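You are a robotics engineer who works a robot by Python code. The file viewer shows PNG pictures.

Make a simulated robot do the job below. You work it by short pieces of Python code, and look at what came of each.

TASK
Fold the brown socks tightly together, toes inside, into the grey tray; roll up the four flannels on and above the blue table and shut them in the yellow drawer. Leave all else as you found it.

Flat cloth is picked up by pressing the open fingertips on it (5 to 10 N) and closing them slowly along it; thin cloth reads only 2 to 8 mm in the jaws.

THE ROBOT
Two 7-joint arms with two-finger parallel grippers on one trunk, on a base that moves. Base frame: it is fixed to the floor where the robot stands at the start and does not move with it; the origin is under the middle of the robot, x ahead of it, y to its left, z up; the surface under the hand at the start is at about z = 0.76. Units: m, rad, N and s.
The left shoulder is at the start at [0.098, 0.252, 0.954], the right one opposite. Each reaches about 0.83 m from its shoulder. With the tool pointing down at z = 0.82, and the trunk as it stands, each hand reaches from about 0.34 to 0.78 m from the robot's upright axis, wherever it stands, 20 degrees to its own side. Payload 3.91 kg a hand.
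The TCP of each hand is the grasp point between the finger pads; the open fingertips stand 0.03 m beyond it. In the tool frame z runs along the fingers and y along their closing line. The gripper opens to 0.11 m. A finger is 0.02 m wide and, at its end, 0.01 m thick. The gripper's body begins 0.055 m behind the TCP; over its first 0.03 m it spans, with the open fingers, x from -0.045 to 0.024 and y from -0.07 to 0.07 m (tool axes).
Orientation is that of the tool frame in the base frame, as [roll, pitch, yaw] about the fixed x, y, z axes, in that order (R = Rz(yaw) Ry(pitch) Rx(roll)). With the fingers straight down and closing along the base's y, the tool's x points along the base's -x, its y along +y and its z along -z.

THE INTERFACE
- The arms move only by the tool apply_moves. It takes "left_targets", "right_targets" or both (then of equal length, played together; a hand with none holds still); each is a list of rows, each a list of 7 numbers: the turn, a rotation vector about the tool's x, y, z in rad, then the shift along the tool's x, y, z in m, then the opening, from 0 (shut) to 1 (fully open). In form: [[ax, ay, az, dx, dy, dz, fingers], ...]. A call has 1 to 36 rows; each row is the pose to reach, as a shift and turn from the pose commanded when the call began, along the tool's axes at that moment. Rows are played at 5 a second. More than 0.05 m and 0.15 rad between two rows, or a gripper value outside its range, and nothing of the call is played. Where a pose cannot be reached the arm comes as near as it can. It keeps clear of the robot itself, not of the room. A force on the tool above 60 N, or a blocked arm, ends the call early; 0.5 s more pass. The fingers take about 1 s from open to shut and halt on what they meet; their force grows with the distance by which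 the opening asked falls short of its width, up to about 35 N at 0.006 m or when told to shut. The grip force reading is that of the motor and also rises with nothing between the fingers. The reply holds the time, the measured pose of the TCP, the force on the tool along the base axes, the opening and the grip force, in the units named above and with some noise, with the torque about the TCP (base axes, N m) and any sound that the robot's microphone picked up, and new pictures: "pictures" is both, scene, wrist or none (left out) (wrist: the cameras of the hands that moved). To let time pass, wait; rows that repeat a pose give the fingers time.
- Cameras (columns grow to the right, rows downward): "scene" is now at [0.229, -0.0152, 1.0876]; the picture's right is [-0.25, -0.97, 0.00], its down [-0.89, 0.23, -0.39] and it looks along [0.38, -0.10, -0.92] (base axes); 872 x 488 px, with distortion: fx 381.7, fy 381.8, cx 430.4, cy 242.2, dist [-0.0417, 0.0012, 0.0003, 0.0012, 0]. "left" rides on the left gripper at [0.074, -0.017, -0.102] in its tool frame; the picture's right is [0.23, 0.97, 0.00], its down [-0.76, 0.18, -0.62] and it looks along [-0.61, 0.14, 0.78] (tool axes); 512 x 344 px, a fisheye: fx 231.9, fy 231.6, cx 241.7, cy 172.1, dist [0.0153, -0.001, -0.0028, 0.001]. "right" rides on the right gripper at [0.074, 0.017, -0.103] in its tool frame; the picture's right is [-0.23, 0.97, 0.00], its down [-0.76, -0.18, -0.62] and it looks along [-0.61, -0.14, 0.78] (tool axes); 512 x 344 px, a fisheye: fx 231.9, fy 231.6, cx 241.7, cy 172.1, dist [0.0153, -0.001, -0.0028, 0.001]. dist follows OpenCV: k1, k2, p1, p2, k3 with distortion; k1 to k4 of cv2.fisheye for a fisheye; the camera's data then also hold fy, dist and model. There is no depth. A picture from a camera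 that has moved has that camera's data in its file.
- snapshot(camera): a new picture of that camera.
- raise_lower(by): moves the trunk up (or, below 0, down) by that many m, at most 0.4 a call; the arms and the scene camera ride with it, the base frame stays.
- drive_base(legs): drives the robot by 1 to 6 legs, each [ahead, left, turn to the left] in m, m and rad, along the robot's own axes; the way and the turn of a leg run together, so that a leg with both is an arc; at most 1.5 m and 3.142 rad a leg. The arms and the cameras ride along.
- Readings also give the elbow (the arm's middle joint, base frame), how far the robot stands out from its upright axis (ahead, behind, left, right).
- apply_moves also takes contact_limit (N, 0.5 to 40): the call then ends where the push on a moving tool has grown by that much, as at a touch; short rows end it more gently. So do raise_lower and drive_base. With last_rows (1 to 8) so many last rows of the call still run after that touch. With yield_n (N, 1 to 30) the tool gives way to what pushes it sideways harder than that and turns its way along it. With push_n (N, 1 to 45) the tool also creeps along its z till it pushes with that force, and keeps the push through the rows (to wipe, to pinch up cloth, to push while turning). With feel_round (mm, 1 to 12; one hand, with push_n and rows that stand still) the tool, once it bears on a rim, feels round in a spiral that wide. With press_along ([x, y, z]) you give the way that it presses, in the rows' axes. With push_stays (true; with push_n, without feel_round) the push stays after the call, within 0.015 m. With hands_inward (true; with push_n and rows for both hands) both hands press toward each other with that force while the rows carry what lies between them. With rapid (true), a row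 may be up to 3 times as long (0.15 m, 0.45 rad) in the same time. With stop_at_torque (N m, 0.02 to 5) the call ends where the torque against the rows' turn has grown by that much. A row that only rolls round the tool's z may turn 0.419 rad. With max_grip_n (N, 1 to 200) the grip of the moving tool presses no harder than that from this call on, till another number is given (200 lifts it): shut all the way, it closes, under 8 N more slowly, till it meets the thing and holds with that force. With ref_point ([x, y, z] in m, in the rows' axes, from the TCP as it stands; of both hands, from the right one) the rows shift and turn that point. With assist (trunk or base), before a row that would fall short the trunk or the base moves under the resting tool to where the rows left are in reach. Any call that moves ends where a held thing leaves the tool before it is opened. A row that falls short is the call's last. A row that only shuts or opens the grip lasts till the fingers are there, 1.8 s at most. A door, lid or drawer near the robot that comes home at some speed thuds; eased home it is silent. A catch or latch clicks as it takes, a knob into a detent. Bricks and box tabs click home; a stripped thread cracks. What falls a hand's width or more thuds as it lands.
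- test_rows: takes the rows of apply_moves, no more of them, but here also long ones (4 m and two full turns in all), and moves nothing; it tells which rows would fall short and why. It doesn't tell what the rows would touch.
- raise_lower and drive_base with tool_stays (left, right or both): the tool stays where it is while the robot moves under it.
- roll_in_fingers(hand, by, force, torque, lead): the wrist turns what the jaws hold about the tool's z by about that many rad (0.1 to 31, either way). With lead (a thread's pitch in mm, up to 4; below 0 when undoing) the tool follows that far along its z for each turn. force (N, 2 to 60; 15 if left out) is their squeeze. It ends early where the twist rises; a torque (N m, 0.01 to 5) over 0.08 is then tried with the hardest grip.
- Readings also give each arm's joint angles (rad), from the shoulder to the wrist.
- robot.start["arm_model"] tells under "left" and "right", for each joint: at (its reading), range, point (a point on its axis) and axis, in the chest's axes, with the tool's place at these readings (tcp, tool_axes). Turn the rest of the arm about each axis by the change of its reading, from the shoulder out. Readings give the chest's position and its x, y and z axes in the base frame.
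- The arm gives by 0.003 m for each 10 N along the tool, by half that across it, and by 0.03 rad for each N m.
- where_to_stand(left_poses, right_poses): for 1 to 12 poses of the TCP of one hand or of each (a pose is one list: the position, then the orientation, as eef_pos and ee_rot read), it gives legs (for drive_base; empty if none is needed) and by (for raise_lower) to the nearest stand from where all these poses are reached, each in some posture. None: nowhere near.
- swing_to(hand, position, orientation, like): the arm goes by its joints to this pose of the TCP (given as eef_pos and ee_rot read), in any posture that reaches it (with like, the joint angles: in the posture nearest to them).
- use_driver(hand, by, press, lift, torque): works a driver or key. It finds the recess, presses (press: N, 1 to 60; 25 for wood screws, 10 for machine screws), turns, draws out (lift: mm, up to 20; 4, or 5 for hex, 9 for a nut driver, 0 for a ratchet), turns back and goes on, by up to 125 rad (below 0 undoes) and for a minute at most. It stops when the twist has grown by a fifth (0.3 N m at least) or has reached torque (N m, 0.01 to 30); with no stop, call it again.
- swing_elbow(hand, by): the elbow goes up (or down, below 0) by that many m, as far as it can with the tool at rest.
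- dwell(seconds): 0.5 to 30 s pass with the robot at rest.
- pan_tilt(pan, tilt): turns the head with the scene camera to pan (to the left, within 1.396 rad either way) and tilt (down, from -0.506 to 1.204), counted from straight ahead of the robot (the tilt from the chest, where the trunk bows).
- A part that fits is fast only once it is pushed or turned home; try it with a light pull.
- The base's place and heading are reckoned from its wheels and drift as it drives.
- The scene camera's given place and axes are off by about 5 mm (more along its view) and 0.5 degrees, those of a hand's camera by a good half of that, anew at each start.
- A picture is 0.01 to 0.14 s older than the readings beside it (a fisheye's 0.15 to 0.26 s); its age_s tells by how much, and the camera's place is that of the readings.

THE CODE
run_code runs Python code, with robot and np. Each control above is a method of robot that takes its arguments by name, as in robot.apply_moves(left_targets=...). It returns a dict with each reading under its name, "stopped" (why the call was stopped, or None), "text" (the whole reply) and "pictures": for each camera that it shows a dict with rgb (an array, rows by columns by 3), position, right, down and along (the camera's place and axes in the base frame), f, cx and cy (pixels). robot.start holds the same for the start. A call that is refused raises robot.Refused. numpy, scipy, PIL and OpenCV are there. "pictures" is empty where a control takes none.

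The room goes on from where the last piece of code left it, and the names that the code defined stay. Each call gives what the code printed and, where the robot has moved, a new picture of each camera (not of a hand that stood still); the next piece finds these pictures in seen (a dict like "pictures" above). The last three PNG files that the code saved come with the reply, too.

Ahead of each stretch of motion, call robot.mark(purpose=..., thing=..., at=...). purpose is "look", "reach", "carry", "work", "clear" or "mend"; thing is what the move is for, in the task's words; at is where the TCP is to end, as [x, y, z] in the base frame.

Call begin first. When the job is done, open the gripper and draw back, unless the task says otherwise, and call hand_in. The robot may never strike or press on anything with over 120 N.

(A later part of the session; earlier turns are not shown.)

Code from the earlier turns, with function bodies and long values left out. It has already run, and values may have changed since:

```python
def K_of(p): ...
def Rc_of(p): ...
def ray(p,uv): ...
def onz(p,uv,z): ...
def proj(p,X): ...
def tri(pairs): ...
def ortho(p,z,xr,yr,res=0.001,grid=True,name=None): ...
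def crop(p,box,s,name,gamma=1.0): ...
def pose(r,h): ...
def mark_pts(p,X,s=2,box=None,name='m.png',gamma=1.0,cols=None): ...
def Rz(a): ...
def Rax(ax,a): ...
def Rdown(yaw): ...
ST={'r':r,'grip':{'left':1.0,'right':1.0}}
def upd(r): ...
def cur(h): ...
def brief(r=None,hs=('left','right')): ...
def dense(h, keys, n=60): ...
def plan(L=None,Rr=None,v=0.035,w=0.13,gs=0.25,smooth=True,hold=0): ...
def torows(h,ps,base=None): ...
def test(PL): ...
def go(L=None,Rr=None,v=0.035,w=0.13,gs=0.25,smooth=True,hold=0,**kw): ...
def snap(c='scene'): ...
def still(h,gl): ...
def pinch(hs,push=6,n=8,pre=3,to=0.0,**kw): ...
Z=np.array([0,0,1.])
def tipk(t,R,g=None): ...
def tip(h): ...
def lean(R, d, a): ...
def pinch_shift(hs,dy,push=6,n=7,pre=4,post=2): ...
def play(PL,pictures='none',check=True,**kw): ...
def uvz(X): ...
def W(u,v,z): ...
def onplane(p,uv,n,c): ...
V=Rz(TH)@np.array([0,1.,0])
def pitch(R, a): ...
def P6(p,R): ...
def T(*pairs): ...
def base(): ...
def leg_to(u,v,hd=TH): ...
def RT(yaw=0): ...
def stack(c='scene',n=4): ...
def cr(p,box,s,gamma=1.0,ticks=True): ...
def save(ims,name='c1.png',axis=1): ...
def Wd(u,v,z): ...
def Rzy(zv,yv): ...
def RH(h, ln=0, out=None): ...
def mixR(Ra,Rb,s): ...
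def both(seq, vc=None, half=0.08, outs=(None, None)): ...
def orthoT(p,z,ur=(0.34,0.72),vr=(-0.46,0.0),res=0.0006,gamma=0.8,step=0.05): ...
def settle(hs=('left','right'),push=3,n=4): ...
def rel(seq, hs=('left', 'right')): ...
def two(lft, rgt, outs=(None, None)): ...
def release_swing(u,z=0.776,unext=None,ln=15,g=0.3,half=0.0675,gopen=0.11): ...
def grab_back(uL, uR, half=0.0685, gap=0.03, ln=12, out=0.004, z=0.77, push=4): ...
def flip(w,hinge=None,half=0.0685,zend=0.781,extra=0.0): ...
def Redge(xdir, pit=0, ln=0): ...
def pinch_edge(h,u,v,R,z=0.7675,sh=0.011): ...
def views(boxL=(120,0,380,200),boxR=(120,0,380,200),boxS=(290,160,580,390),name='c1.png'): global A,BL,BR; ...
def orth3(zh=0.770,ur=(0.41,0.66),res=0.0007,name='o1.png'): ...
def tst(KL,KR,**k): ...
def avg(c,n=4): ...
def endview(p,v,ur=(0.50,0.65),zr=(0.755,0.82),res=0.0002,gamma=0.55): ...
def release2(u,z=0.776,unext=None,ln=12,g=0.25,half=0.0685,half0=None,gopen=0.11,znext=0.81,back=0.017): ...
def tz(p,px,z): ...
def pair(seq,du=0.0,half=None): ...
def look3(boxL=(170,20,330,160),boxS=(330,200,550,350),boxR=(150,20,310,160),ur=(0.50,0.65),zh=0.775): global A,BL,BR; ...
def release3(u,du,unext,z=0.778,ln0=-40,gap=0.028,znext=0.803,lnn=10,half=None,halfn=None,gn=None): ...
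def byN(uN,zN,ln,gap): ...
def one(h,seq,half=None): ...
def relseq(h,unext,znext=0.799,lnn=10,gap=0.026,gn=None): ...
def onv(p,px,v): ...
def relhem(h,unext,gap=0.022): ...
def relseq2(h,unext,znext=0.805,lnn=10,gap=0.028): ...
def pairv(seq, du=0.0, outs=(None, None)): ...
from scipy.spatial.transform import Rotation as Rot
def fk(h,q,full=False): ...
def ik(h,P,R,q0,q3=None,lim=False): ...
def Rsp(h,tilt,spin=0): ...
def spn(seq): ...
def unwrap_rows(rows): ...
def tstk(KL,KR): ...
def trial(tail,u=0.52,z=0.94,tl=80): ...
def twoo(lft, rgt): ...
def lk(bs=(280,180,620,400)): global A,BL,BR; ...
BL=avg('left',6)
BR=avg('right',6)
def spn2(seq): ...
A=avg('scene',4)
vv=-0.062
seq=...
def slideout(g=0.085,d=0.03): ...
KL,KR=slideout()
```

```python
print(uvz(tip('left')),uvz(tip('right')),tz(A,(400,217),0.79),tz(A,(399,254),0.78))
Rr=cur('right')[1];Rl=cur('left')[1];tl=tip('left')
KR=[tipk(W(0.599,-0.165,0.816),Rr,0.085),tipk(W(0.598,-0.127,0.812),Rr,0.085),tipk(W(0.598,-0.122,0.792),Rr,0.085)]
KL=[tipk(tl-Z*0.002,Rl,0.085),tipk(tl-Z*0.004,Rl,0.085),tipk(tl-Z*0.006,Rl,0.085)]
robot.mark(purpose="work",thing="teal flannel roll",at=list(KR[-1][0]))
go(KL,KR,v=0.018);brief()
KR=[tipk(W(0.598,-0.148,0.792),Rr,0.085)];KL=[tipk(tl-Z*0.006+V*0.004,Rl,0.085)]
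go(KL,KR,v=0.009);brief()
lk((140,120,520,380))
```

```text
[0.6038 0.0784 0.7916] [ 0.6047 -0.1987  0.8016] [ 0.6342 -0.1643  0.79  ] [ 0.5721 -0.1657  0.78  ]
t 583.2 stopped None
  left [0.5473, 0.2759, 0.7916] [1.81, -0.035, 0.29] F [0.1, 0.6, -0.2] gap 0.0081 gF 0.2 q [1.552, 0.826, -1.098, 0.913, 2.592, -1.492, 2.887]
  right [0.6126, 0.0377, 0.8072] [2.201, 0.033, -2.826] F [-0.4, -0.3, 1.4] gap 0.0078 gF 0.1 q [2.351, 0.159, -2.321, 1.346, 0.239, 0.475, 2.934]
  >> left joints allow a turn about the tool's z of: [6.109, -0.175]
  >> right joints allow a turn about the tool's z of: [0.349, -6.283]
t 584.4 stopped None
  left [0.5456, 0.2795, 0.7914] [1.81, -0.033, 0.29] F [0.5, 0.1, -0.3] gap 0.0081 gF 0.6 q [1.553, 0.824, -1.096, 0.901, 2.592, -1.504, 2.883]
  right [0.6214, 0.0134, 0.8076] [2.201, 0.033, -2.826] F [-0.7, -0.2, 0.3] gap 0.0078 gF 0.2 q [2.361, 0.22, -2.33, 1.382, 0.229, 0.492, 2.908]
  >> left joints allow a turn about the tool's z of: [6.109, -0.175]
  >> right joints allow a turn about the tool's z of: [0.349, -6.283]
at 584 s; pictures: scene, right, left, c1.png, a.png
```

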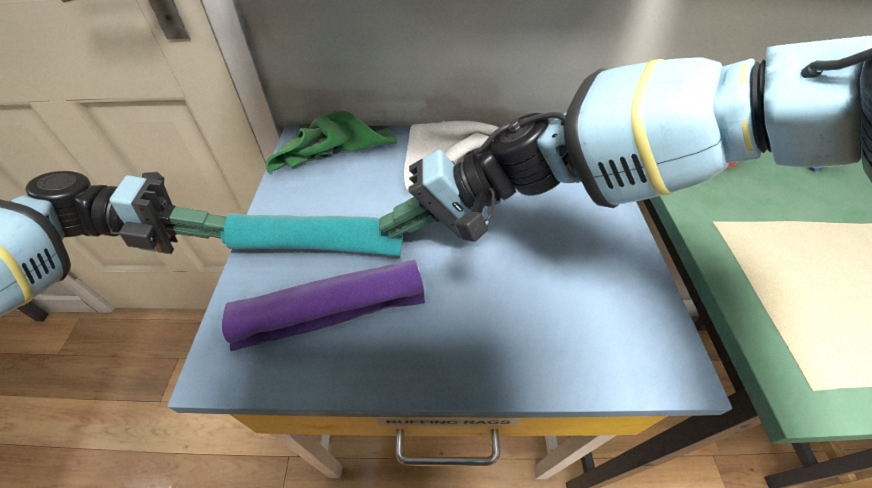

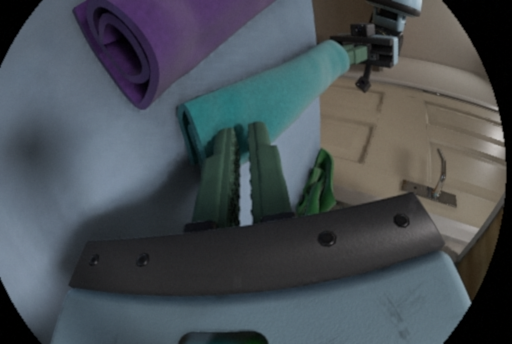

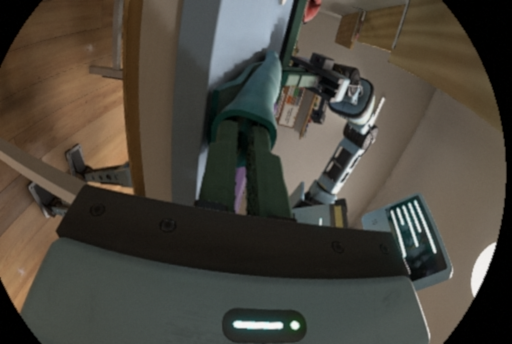

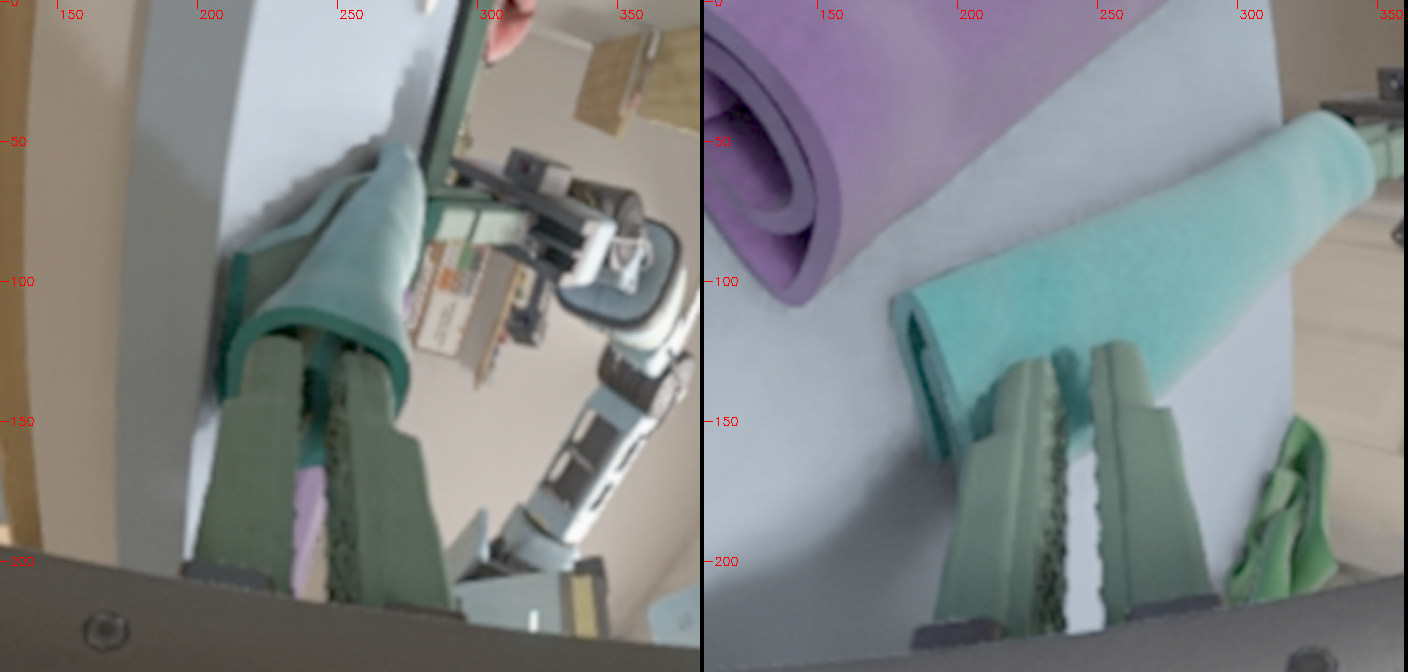

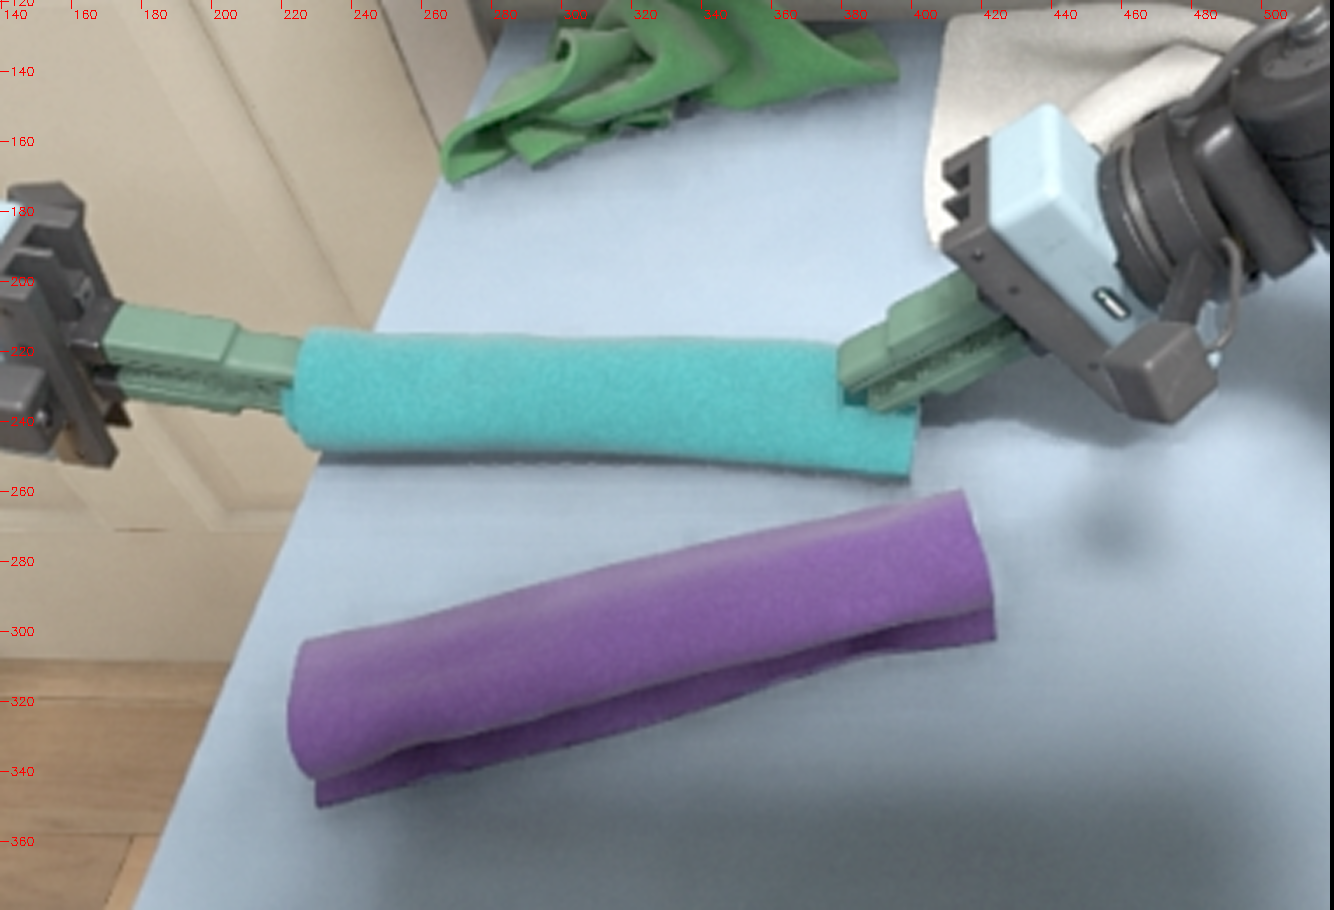

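```python
KR=[tipk(W(0.598,-0.135,0.797),Rr,0.085),tipk(W(0.598,-0.125,0.793),Rr,0.085),tipk(W(0.598,-0.125,0.7865),Rr,0.085)]
robot.mark(purpose="mend",thing="teal flannel roll",at=list(KR[-1][0]))
go(None,KR,v=0.012);brief()
tl=tip('left')
KR=[tipk(W(0.598,-0.140,0.7865),Rr,0.085)];KL=[tipk(tl+V*0.012,Rl,0.085)]
go(KL,KR,v=0.007);brief()
lk((140,120,520,380))
```

```text
t 585.7 stopped None
  left [0.5456, 0.2796, 0.7915] [1.812, -0.035, 0.29] F [0.1, 0.7, -0.4] gap 0.0081 gF 0.5 q [1.553, 0.826, -1.096, 0.901, 2.592, -1.504, 2.883]
  right [0.6142, 0.0353, 0.8026] [2.201, 0.033, -2.826] F [-0.2, -0.7, 2.0] gap 0.0078 gF 0.2 q [2.34, 0.164, -2.321, 1.34, 0.239, 0.478, 2.922]
  >> right joints allow a turn about the tool's z of: [0.349, -6.283]
t 586.9 stopped None
  left [0.5416, 0.2908, 0.792] [1.81, -0.035, 0.29] F [0.5, 0.0, -0.5] gap 0.0081 gF 0.7 q [1.559, 0.824, -1.091, 0.86, 2.588, -1.541, 2.871]
  right [0.6192, 0.0211, 0.8011] [2.201, 0.033, -2.826] F [-0.7, 1.0, 1.7] gap 0.0076 gF 0.1 q [2.34, 0.199, -2.327, 1.36, 0.232, 0.487, 2.904]
  >> left joints allow a turn about the tool's z of: [6.109, -0.175]
  >> right joints allow a turn about the tool's z of: [0.349, -6.283]
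at 587 s; pictures: scene, right, left, c1.png, a.png
```

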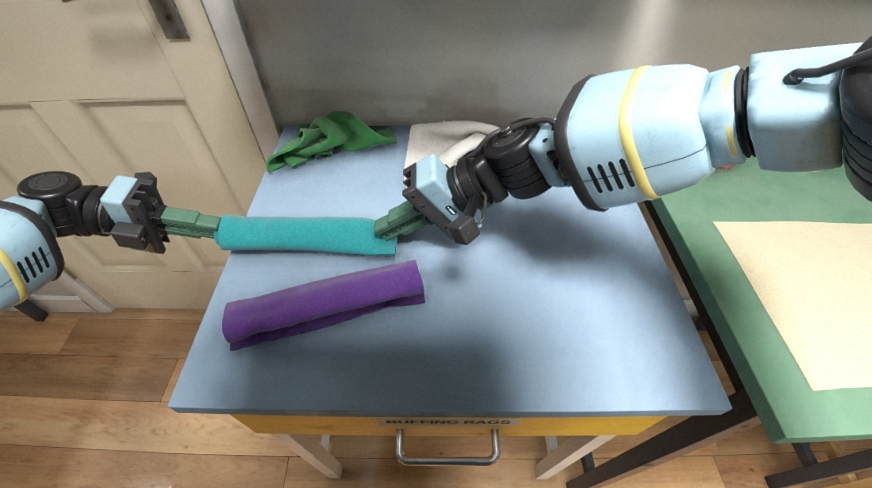

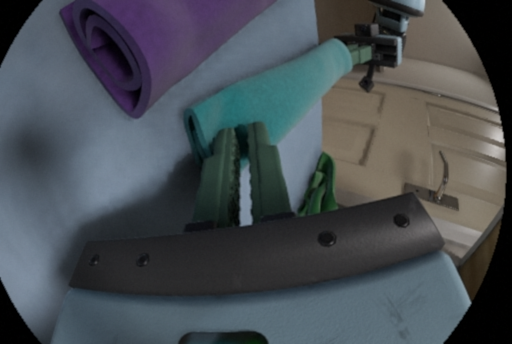

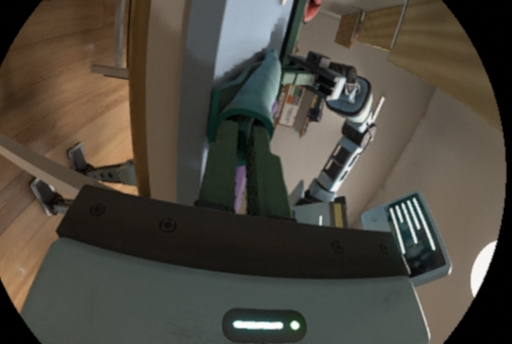

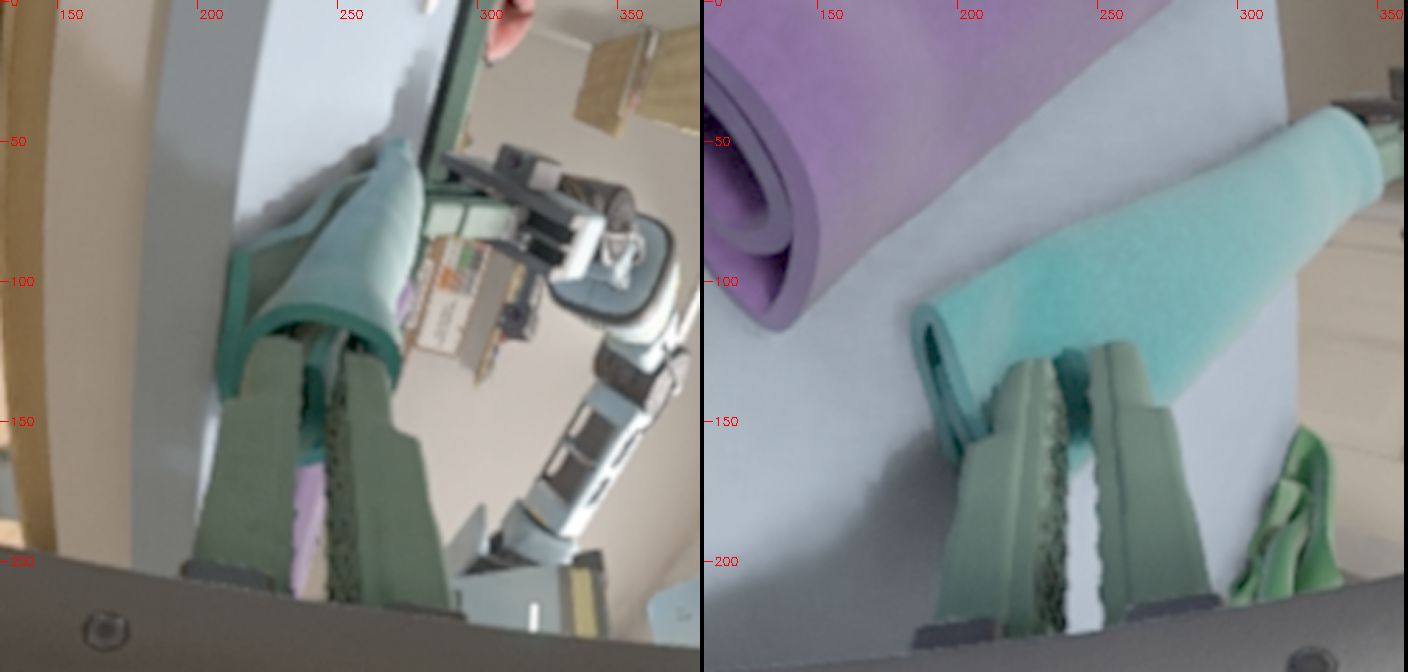

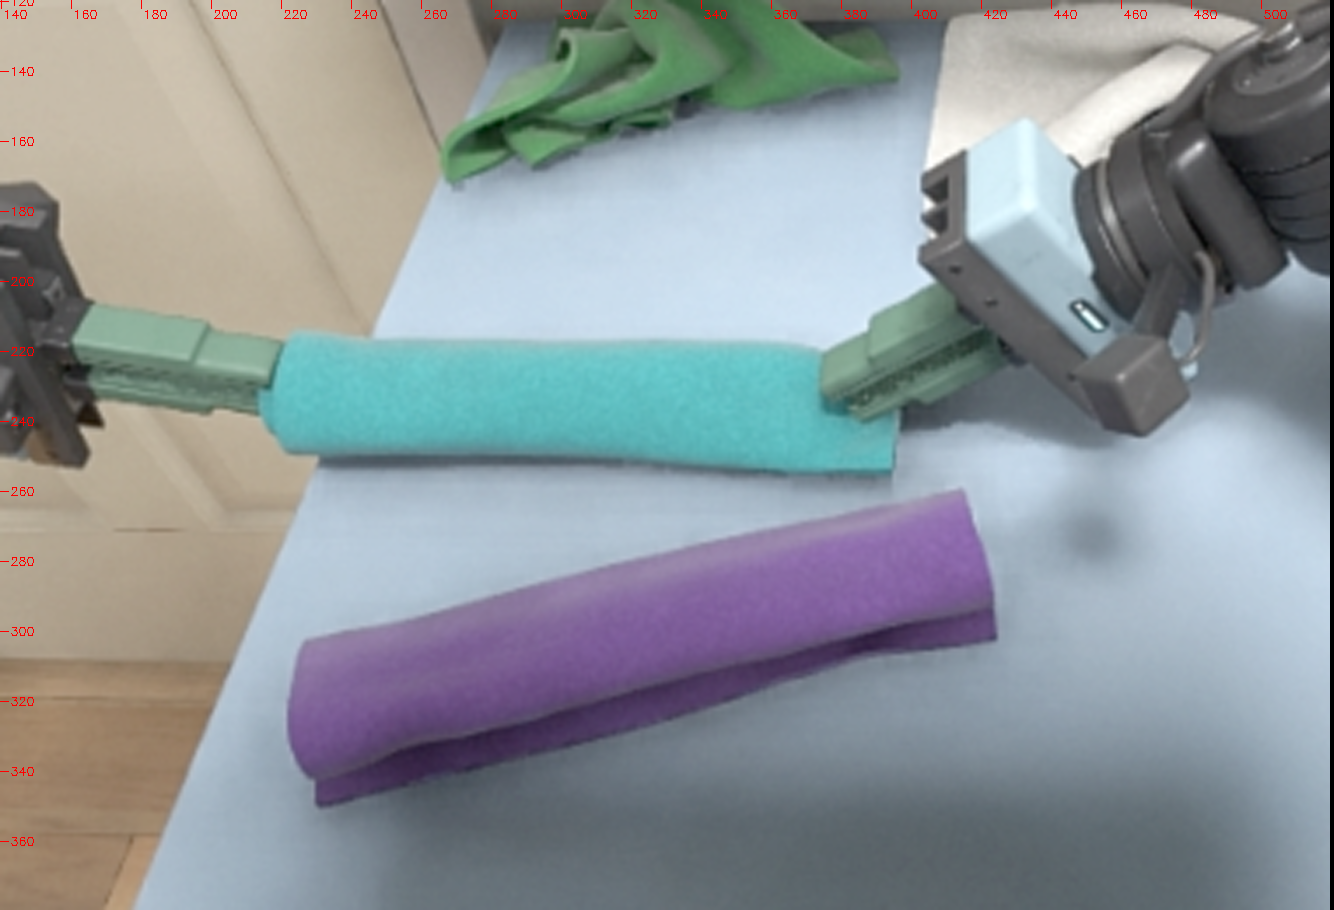

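```python
tl=tip('left');print(uvz(tl),uvz(tip('right')))
KR=[tipk(W(0.599,-0.146,0.793),Rr,0.085),tipk(W(0.599,-0.158,0.793),Rr,0.085),tipk(W(0.599,-0.160,0.7855),Rr,0.085)]
KL=[tipk(tl-V*0.010,Rl,0.085),tipk(tl-V*0.038,Rl,0.085),tipk(tl-V*0.040,Rl,0.085)]
robot.mark(purpose="mend",thing="teal flannel roll",at=list(KL[-1][0]))
go(KL,KR,v=0.012)
r=upd(robot.apply_moves(right_targets=still('right',[0.085]*4),push_n=5,press_along=[float(x) for x in cur('right')[1].T@(-Z)],push_stays=True));brief();print(uvz(tip('right')))
tl=tip('left')
go([tipk(tl+V*0.001,Rl,0.135),tipk(tl+V*0.012,Rl,0.135),tipk(tl+V*0.028+Z*0.003,Rl,0.135)],None,v=0.007,gs=0.03,smooth=False);brief()
lk((140,120,520,380))
```

```text
[0.603  0.0945 0.7858] [ 0.5984 -0.1398  0.7858]
t 589.5 stopped None
  left [0.5532, 0.2525, 0.7921] [1.81, -0.033, 0.29] F [0.4, 0.9, -0.4] gap 0.0081 gF 0.6 q [1.529, 0.826, -1.08, 1.0, 2.576, -1.421, 2.923]
  right [0.6259, 0.0022, 0.7988] [2.208, 0.024, -2.826] F [0.1, -0.2, 3.8] gap 0.0076 gF 0.0 q [2.349, 0.237, -2.344, 1.377, 0.225, 0.508, 2.896]
  >> right joints allow a turn about the tool's z of: [0.349, -6.283]
[ 0.5992 -0.16    0.7833]
t 591.3 stopped None
  left [0.5451, 0.2788, 0.7949] [1.81, -0.035, 0.288] F [0.1, 0.4, -0.6] gap 0.014 gF 0.1 q [1.562, 0.834, -1.115, 0.916, 2.606, -1.496, 2.883]
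  right [0.6257, 0.0021, 0.798] [2.206, 0.026, -2.825] F [-0.1, 0.1, 4.7] gap 0.0076 gF 0.1 q [2.346, 0.237, -2.342, 1.375, 0.225, 0.508, 2.892]
  >> left joints allow a turn about the tool's z of: [6.109, -0.175]
at 591 s; pictures: scene, right, left, c1.png, a.png
```

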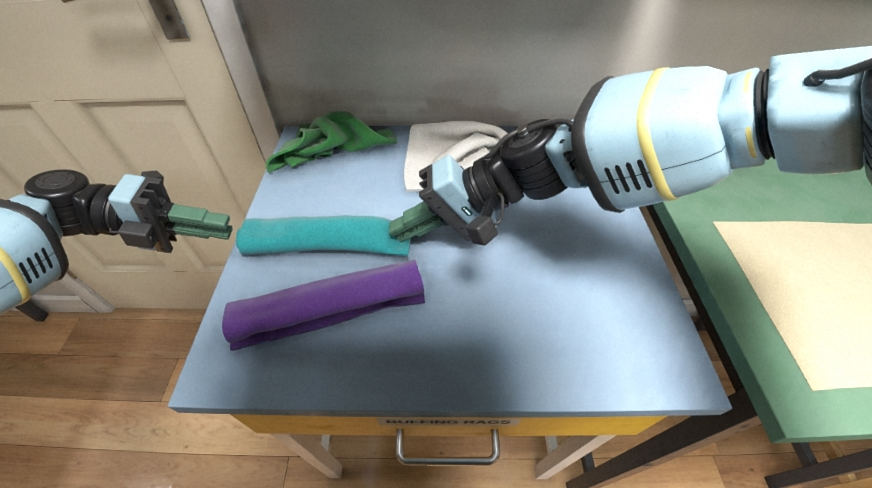

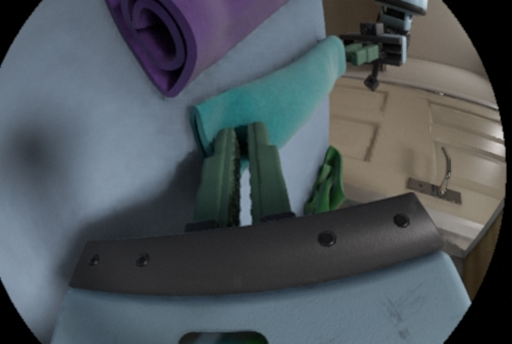

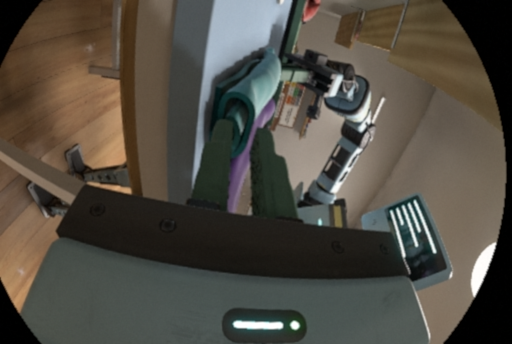

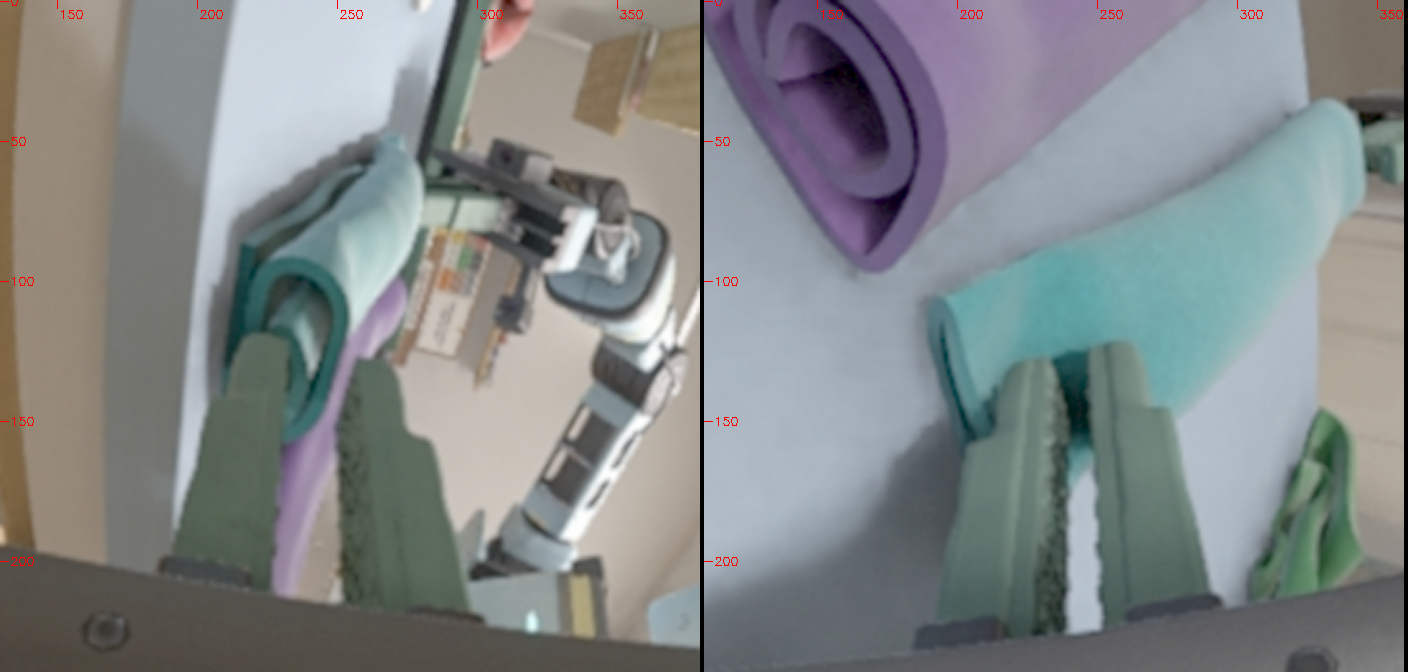

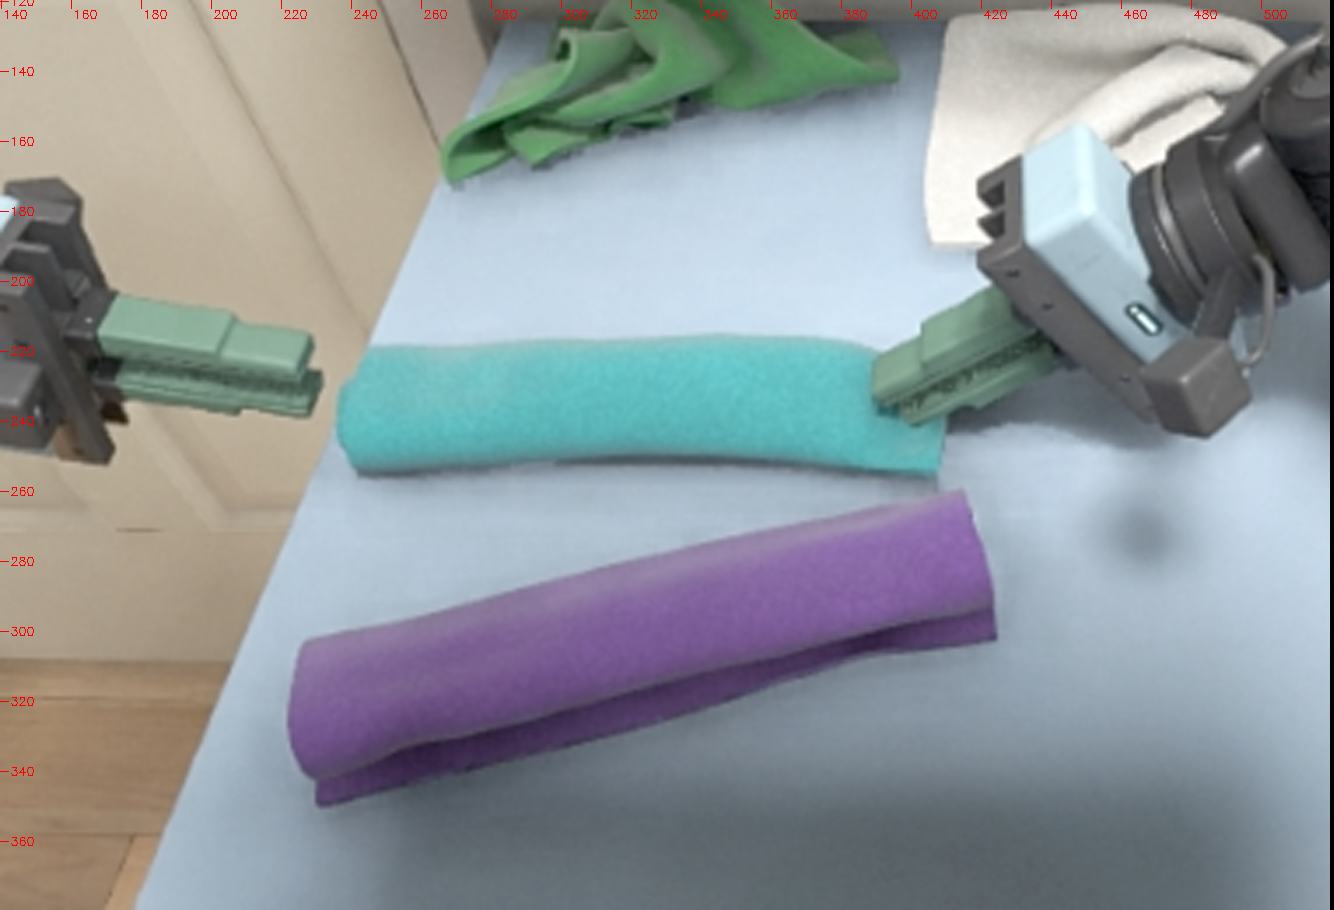

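```python
KR=[tipk(W(0.599,-0.165,0.797),Rr,0.085),tipk(W(0.595,-0.205,0.805),Rr,0.085),tipk(W(0.575,-0.235,0.806),Rsp('right',56,350),0.10)]
KL=[tipk(W(0.598,0.092,0.79),Rl,0.135),tipk(W(0.575,0.115,0.797),Rsp('left',76,350),0.135),tipk(W(0.53,0.125,0.80),Rsp('left',76,335),0.135)]
robot.mark(purpose="clear",thing="teal flannel roll",at=list(KR[-1][0]))
go(KL,KR,v=0.02);brief()
A=avg('scene',3);BL=avg('left',6);BR=avg('right',6)
save([cr(BL,(150,40,300,210),4.6,0.5),cr(BR,(150,0,320,170),4.6,0.5)],'c1.png')
save([cr(A,(200,180,460,370),4,0.7)],'a.png')
```

```text
t 593.4 stopped None
  left [0.4632, 0.2988, 0.8066] [1.838, -0.421, 0.188] F [0.5, 0.5, -0.2] gap 0.014 gF 0.1 q [1.363, 1.091, -0.979, 1.232, 2.641, -1.454, 2.496]
  right [0.6249, -0.0771, 0.8186] [2.173, 0.147, -2.742] F [-0.3, 0.0, 0.3] gap 0.0109 gF 0.1 q [2.405, 0.487, -2.337, 1.585, 0.145, 0.525, 2.707]
  >> left joints allow a turn about the tool's z of: [5.76, -0.524]
  >> right joints allow a turn about the tool's z of: [0.524, -6.283]
at 593 s; pictures: scene, right, left, c1.png, a.png
```

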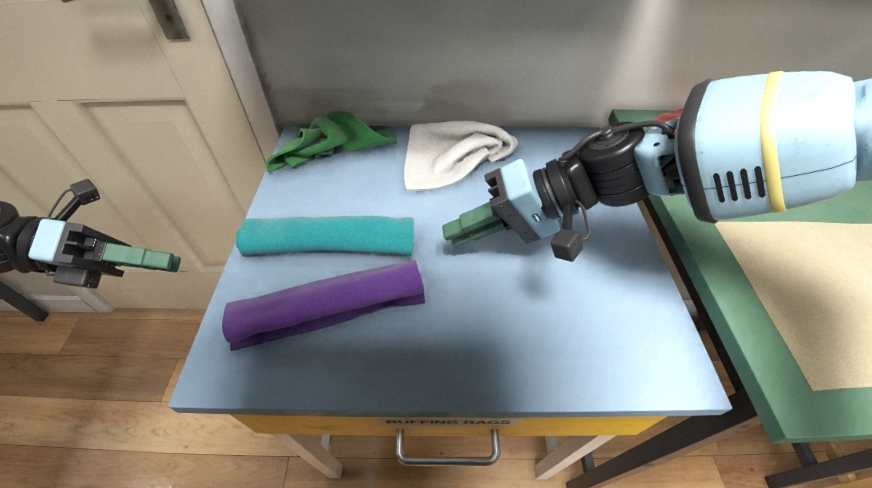

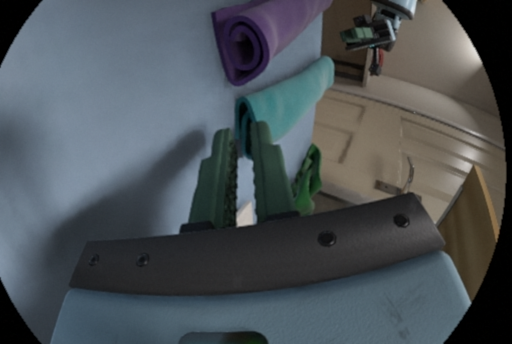

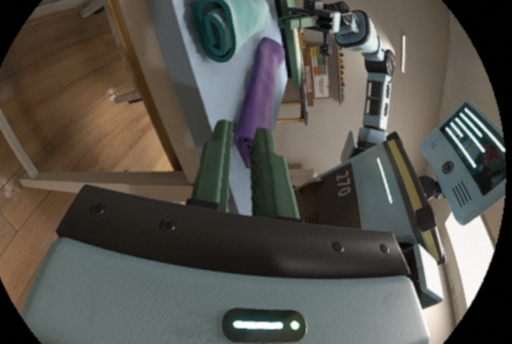

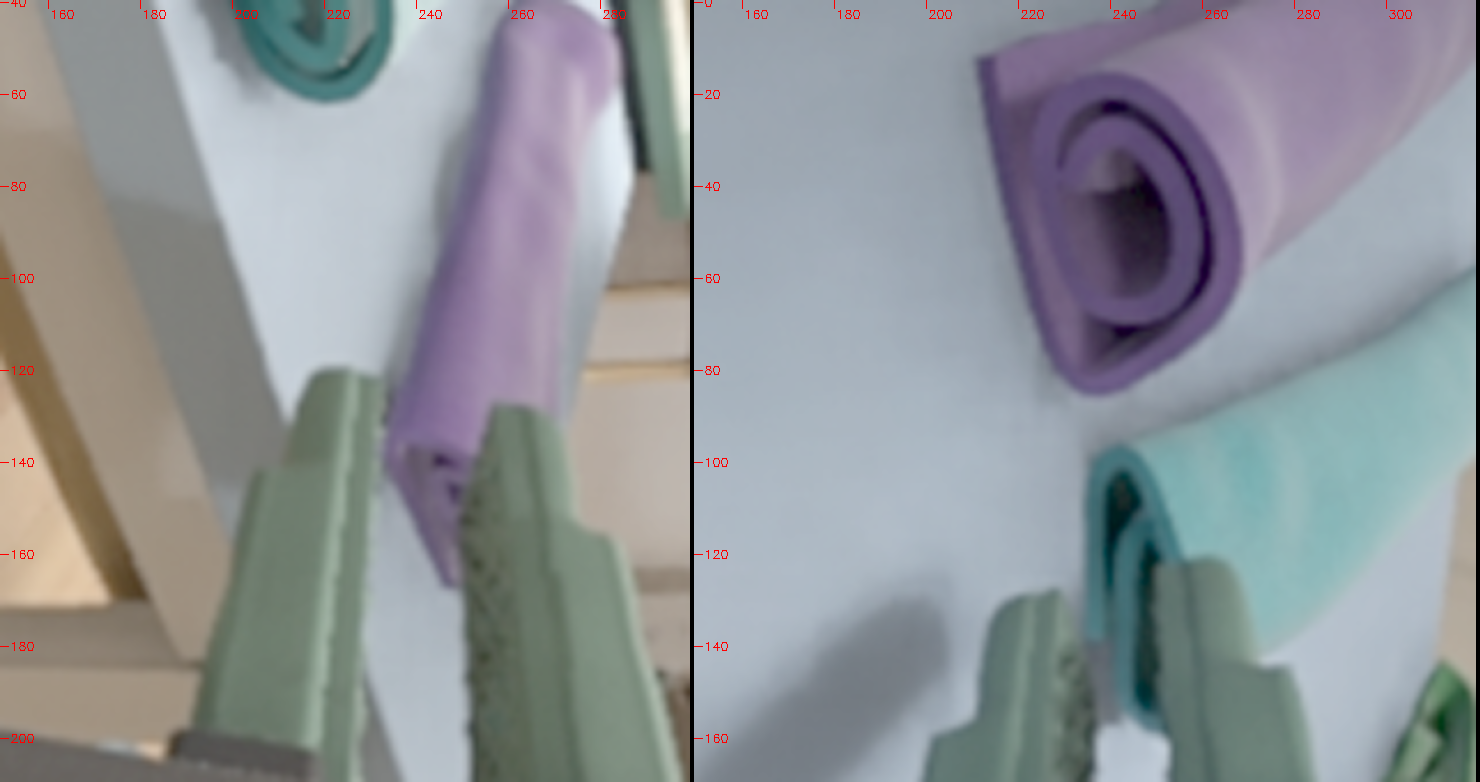

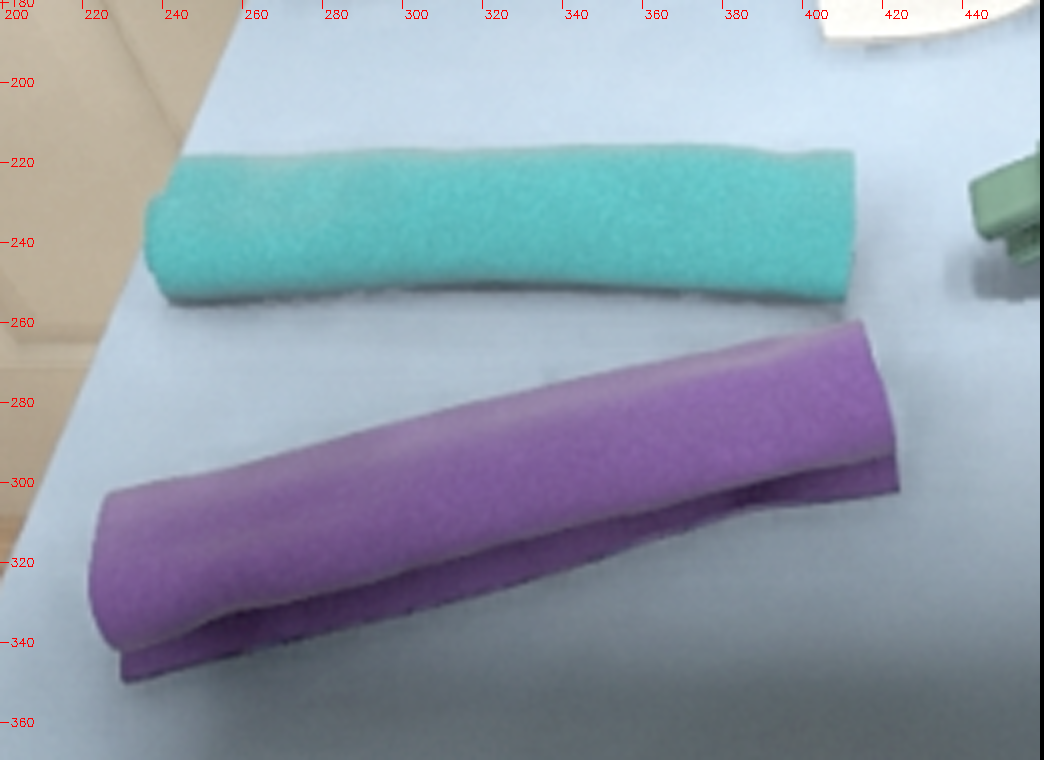

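```python
save([cr(BL,(180,0,290,80),9,0.55),cr(BL,(215,115,275,180),10,0.55)],'c1.png')
```

```text
at 593 s; pictures: c1.png
```

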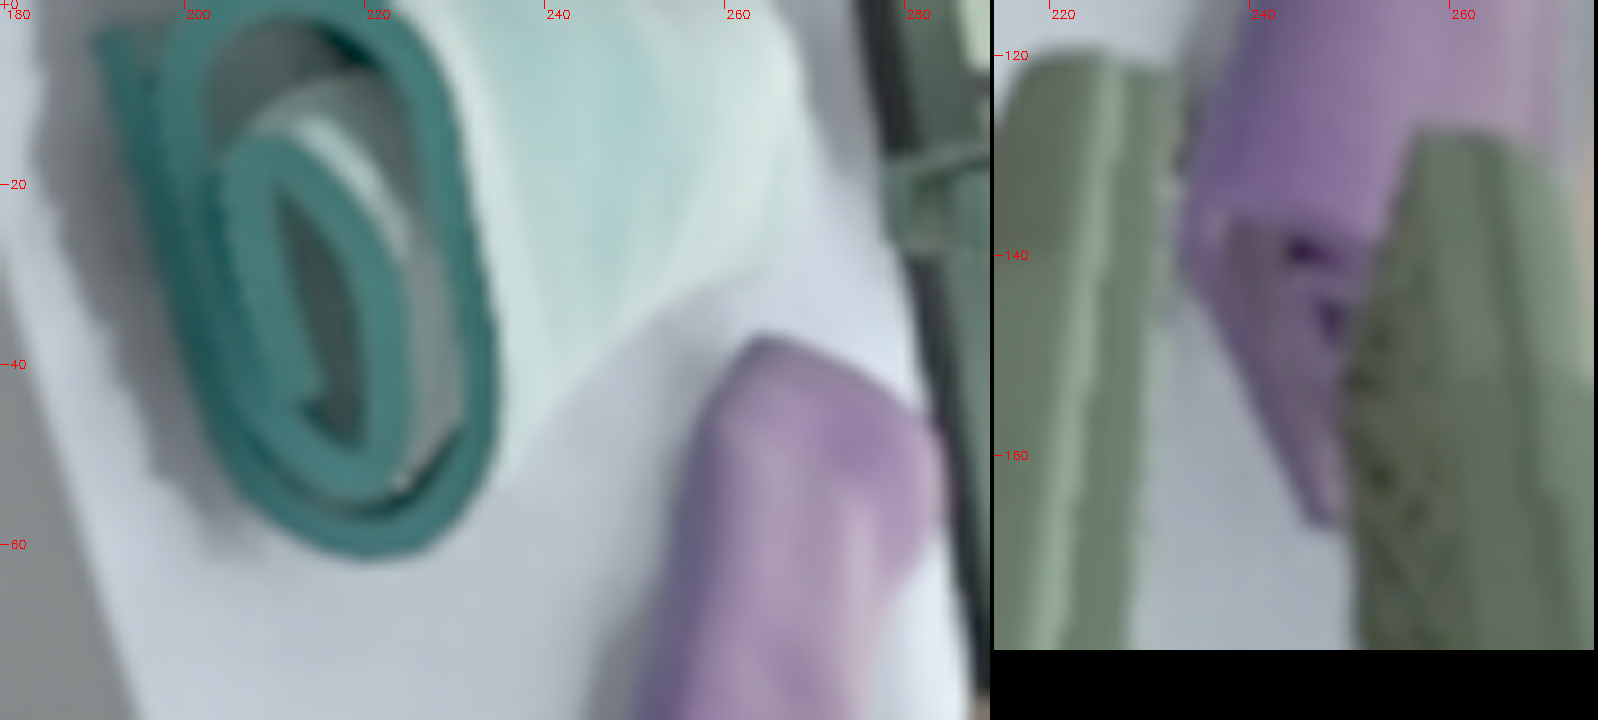

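```python
for nm,pts,z in(('tail',[(229,350),(270,339),(330,323),(385,306),(424,302)],0.771),('front',[(229,341),(270,328),(330,315),(385,300),(423,293)],0.780),('far',[(226,302),(270,292),(330,277),(385,266),(415,260)],0.786)):
    print(nm,[np.round(tz(A,p,z)[:2],3).tolist() for p in pts])
print('teal',[np.round(tz(A,p,0.78)[:2],3).tolist() for p in [(242,255),(330,251),(410,254),(245,218),(330,216),(412,217)]])
print(tz(BR,(212,13),0.765),tz(BR,(236,84),0.772))
```

```text
tail [[0.431, 0.033], [0.446, -0.013], [0.469, -0.084], [0.494, -0.151], [0.5, -0.202]]
front [[0.438, 0.032], [0.456, -0.014], [0.475, -0.085], [0.497, -0.152], [0.508, -0.201]]
far [[0.489, 0.051], [0.504, -0.002], [0.528, -0.077], [0.547, -0.148], [0.557, -0.189]]
teal [[0.569, 0.058], [0.577, -0.067], [0.572, -0.181], [0.641, 0.077], [0.646, -0.055], [0.644, -0.181]]
[ 0.4958 -0.2057  0.765 ] [ 0.5538 -0.1924  0.772 ]
at 593 s; pictures: none, as the robot has not moved
```

```python
CUR='purple flannel'
yw=16.7
RL_=Rz(yw)@RH('left',-8);RR_=Rz(yw)@RH('right',-8)
KL=[tipk(W(0.50,0.11,0.84),Rsp('left',62,285),0.2),tipk(W(0.48,0.08,0.86),Rsp('left',45,225),0.28),tipk(W(0.465,0.04,0.855),Rsp('left',25,165),0.34),tipk(W(0.458,-0.008,0.808),RL_,0.365)]
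KR=[tipk(W(0.555,-0.235,0.85),Rsp('right',50,295),0.2),tipk(W(0.53,-0.22,0.865),Rsp('right',38,225),0.28),tipk(W(0.51,-0.19,0.855),Rsp('right',24,150),0.34),tipk(W(0.502,-0.154,0.808),RR_,0.365)]
for K in(KL,KR): print([int(np.degrees(Rot.from_matrix(K[i][1].T@K[i+1][1]).magnitude())) for i in range(len(K)-1)])
print(tstk(KL,KR))
```

```text
[62, 62, 64]
[70, 76, 78]
every row is in reach
at 593 s; pictures: scene
```

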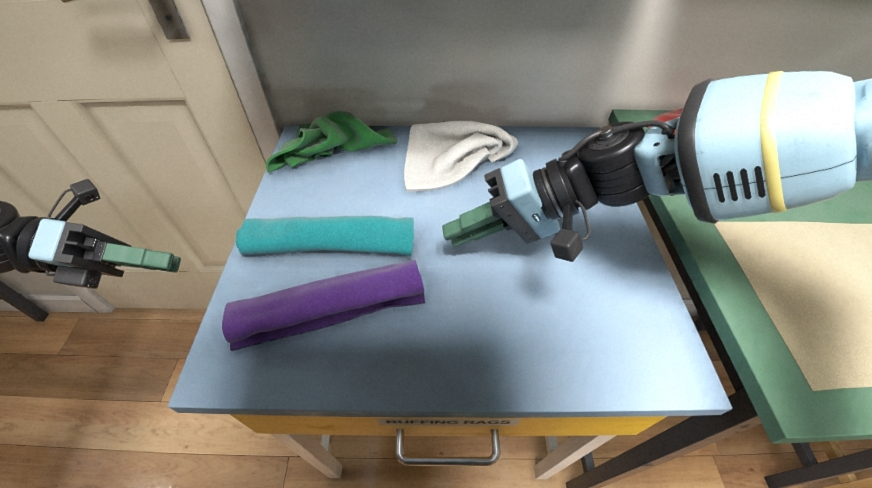

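```python
def go2(L=None,Rr=None,v=0.035,w=0.14,gs=0.25,smooth=True,hold=0,check=True,**kw):
    PL=plan(L,Rr,v,w,gs,smooth,hold);n=len(next(iter(PL.values())));k=int(np.ceil(n/36));sz=int(np.ceil(n/k))
    if check:
        idx=np.unique(np.round(np.linspace(0,n-1,min(n,36))).astype(int))
        t=robot.test_rows(**{h+'_targets':unwrap_rows(torows(h,[ps[i] for i in idx])) for h,ps in PL.items()})
        if not t['text'].startswith('every row is in reach'): raise RuntimeError('not played (%d rows): '%n+t['text'])
    if check=='only': return n
    for i in range(0,n,sz):
        r=upd(robot.apply_moves(**{h+'_targets':unwrap_rows(torows(h,ps[i:i+sz])) for h,ps in PL.items()},**kw))
        for h,ps in PL.items(): ST['grip'][h]=ps[i:i+sz][-1][2]
        if 'out of reach' in r['text']: brief(); raise RuntimeError('fell short')
        if r['stopped']: brief(); raise RuntimeError('stopped')
    return r
robot.mark(purpose="reach",thing="purple flannel",at=list(W(0.48,-0.08,0.80)))
go2(KL,KR,v=0.035,w=0.143);brief()
lk((180,200,520,400))
vr=(-0.23,0.08);ur=(0.40,0.60)
save([orthoT(BL,0.772,ur,vr,0.0006,0.55,0.02),orthoT(A,0.778,ur,vr,0.0006,0.7,0.02),orthoT(BR,0.772,ur,vr,0.0006,0.5,0.02)],'o1.png')
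```

```text
t 601.5 stopped None
  left [0.4356, 0.1272, 0.8339] [3.005, 0.105, 2.145] F [0.2, 0.3, -0.1] gap 0.0409 gF 0.0 q [1.655, 0.883, -1.073, 2.258, 1.253, -1.73, -0.047]
  right [0.5256, -0.0074, 0.8334] [3.002, -0.222, 2.185] F [0.2, -0.4, 0.2] gap 0.0409 gF 0.0 q [2.433, 0.168, -1.974, 1.71, -1.368, 0.934, -0.408]
  >> left joints allow a turn about the tool's z of: [2.967, -3.142]
  >> right joints allow a turn about the tool's z of: [3.84, -2.618]
at 602 s; pictures: scene, right, left, c1.png, a.png, o1.png
```

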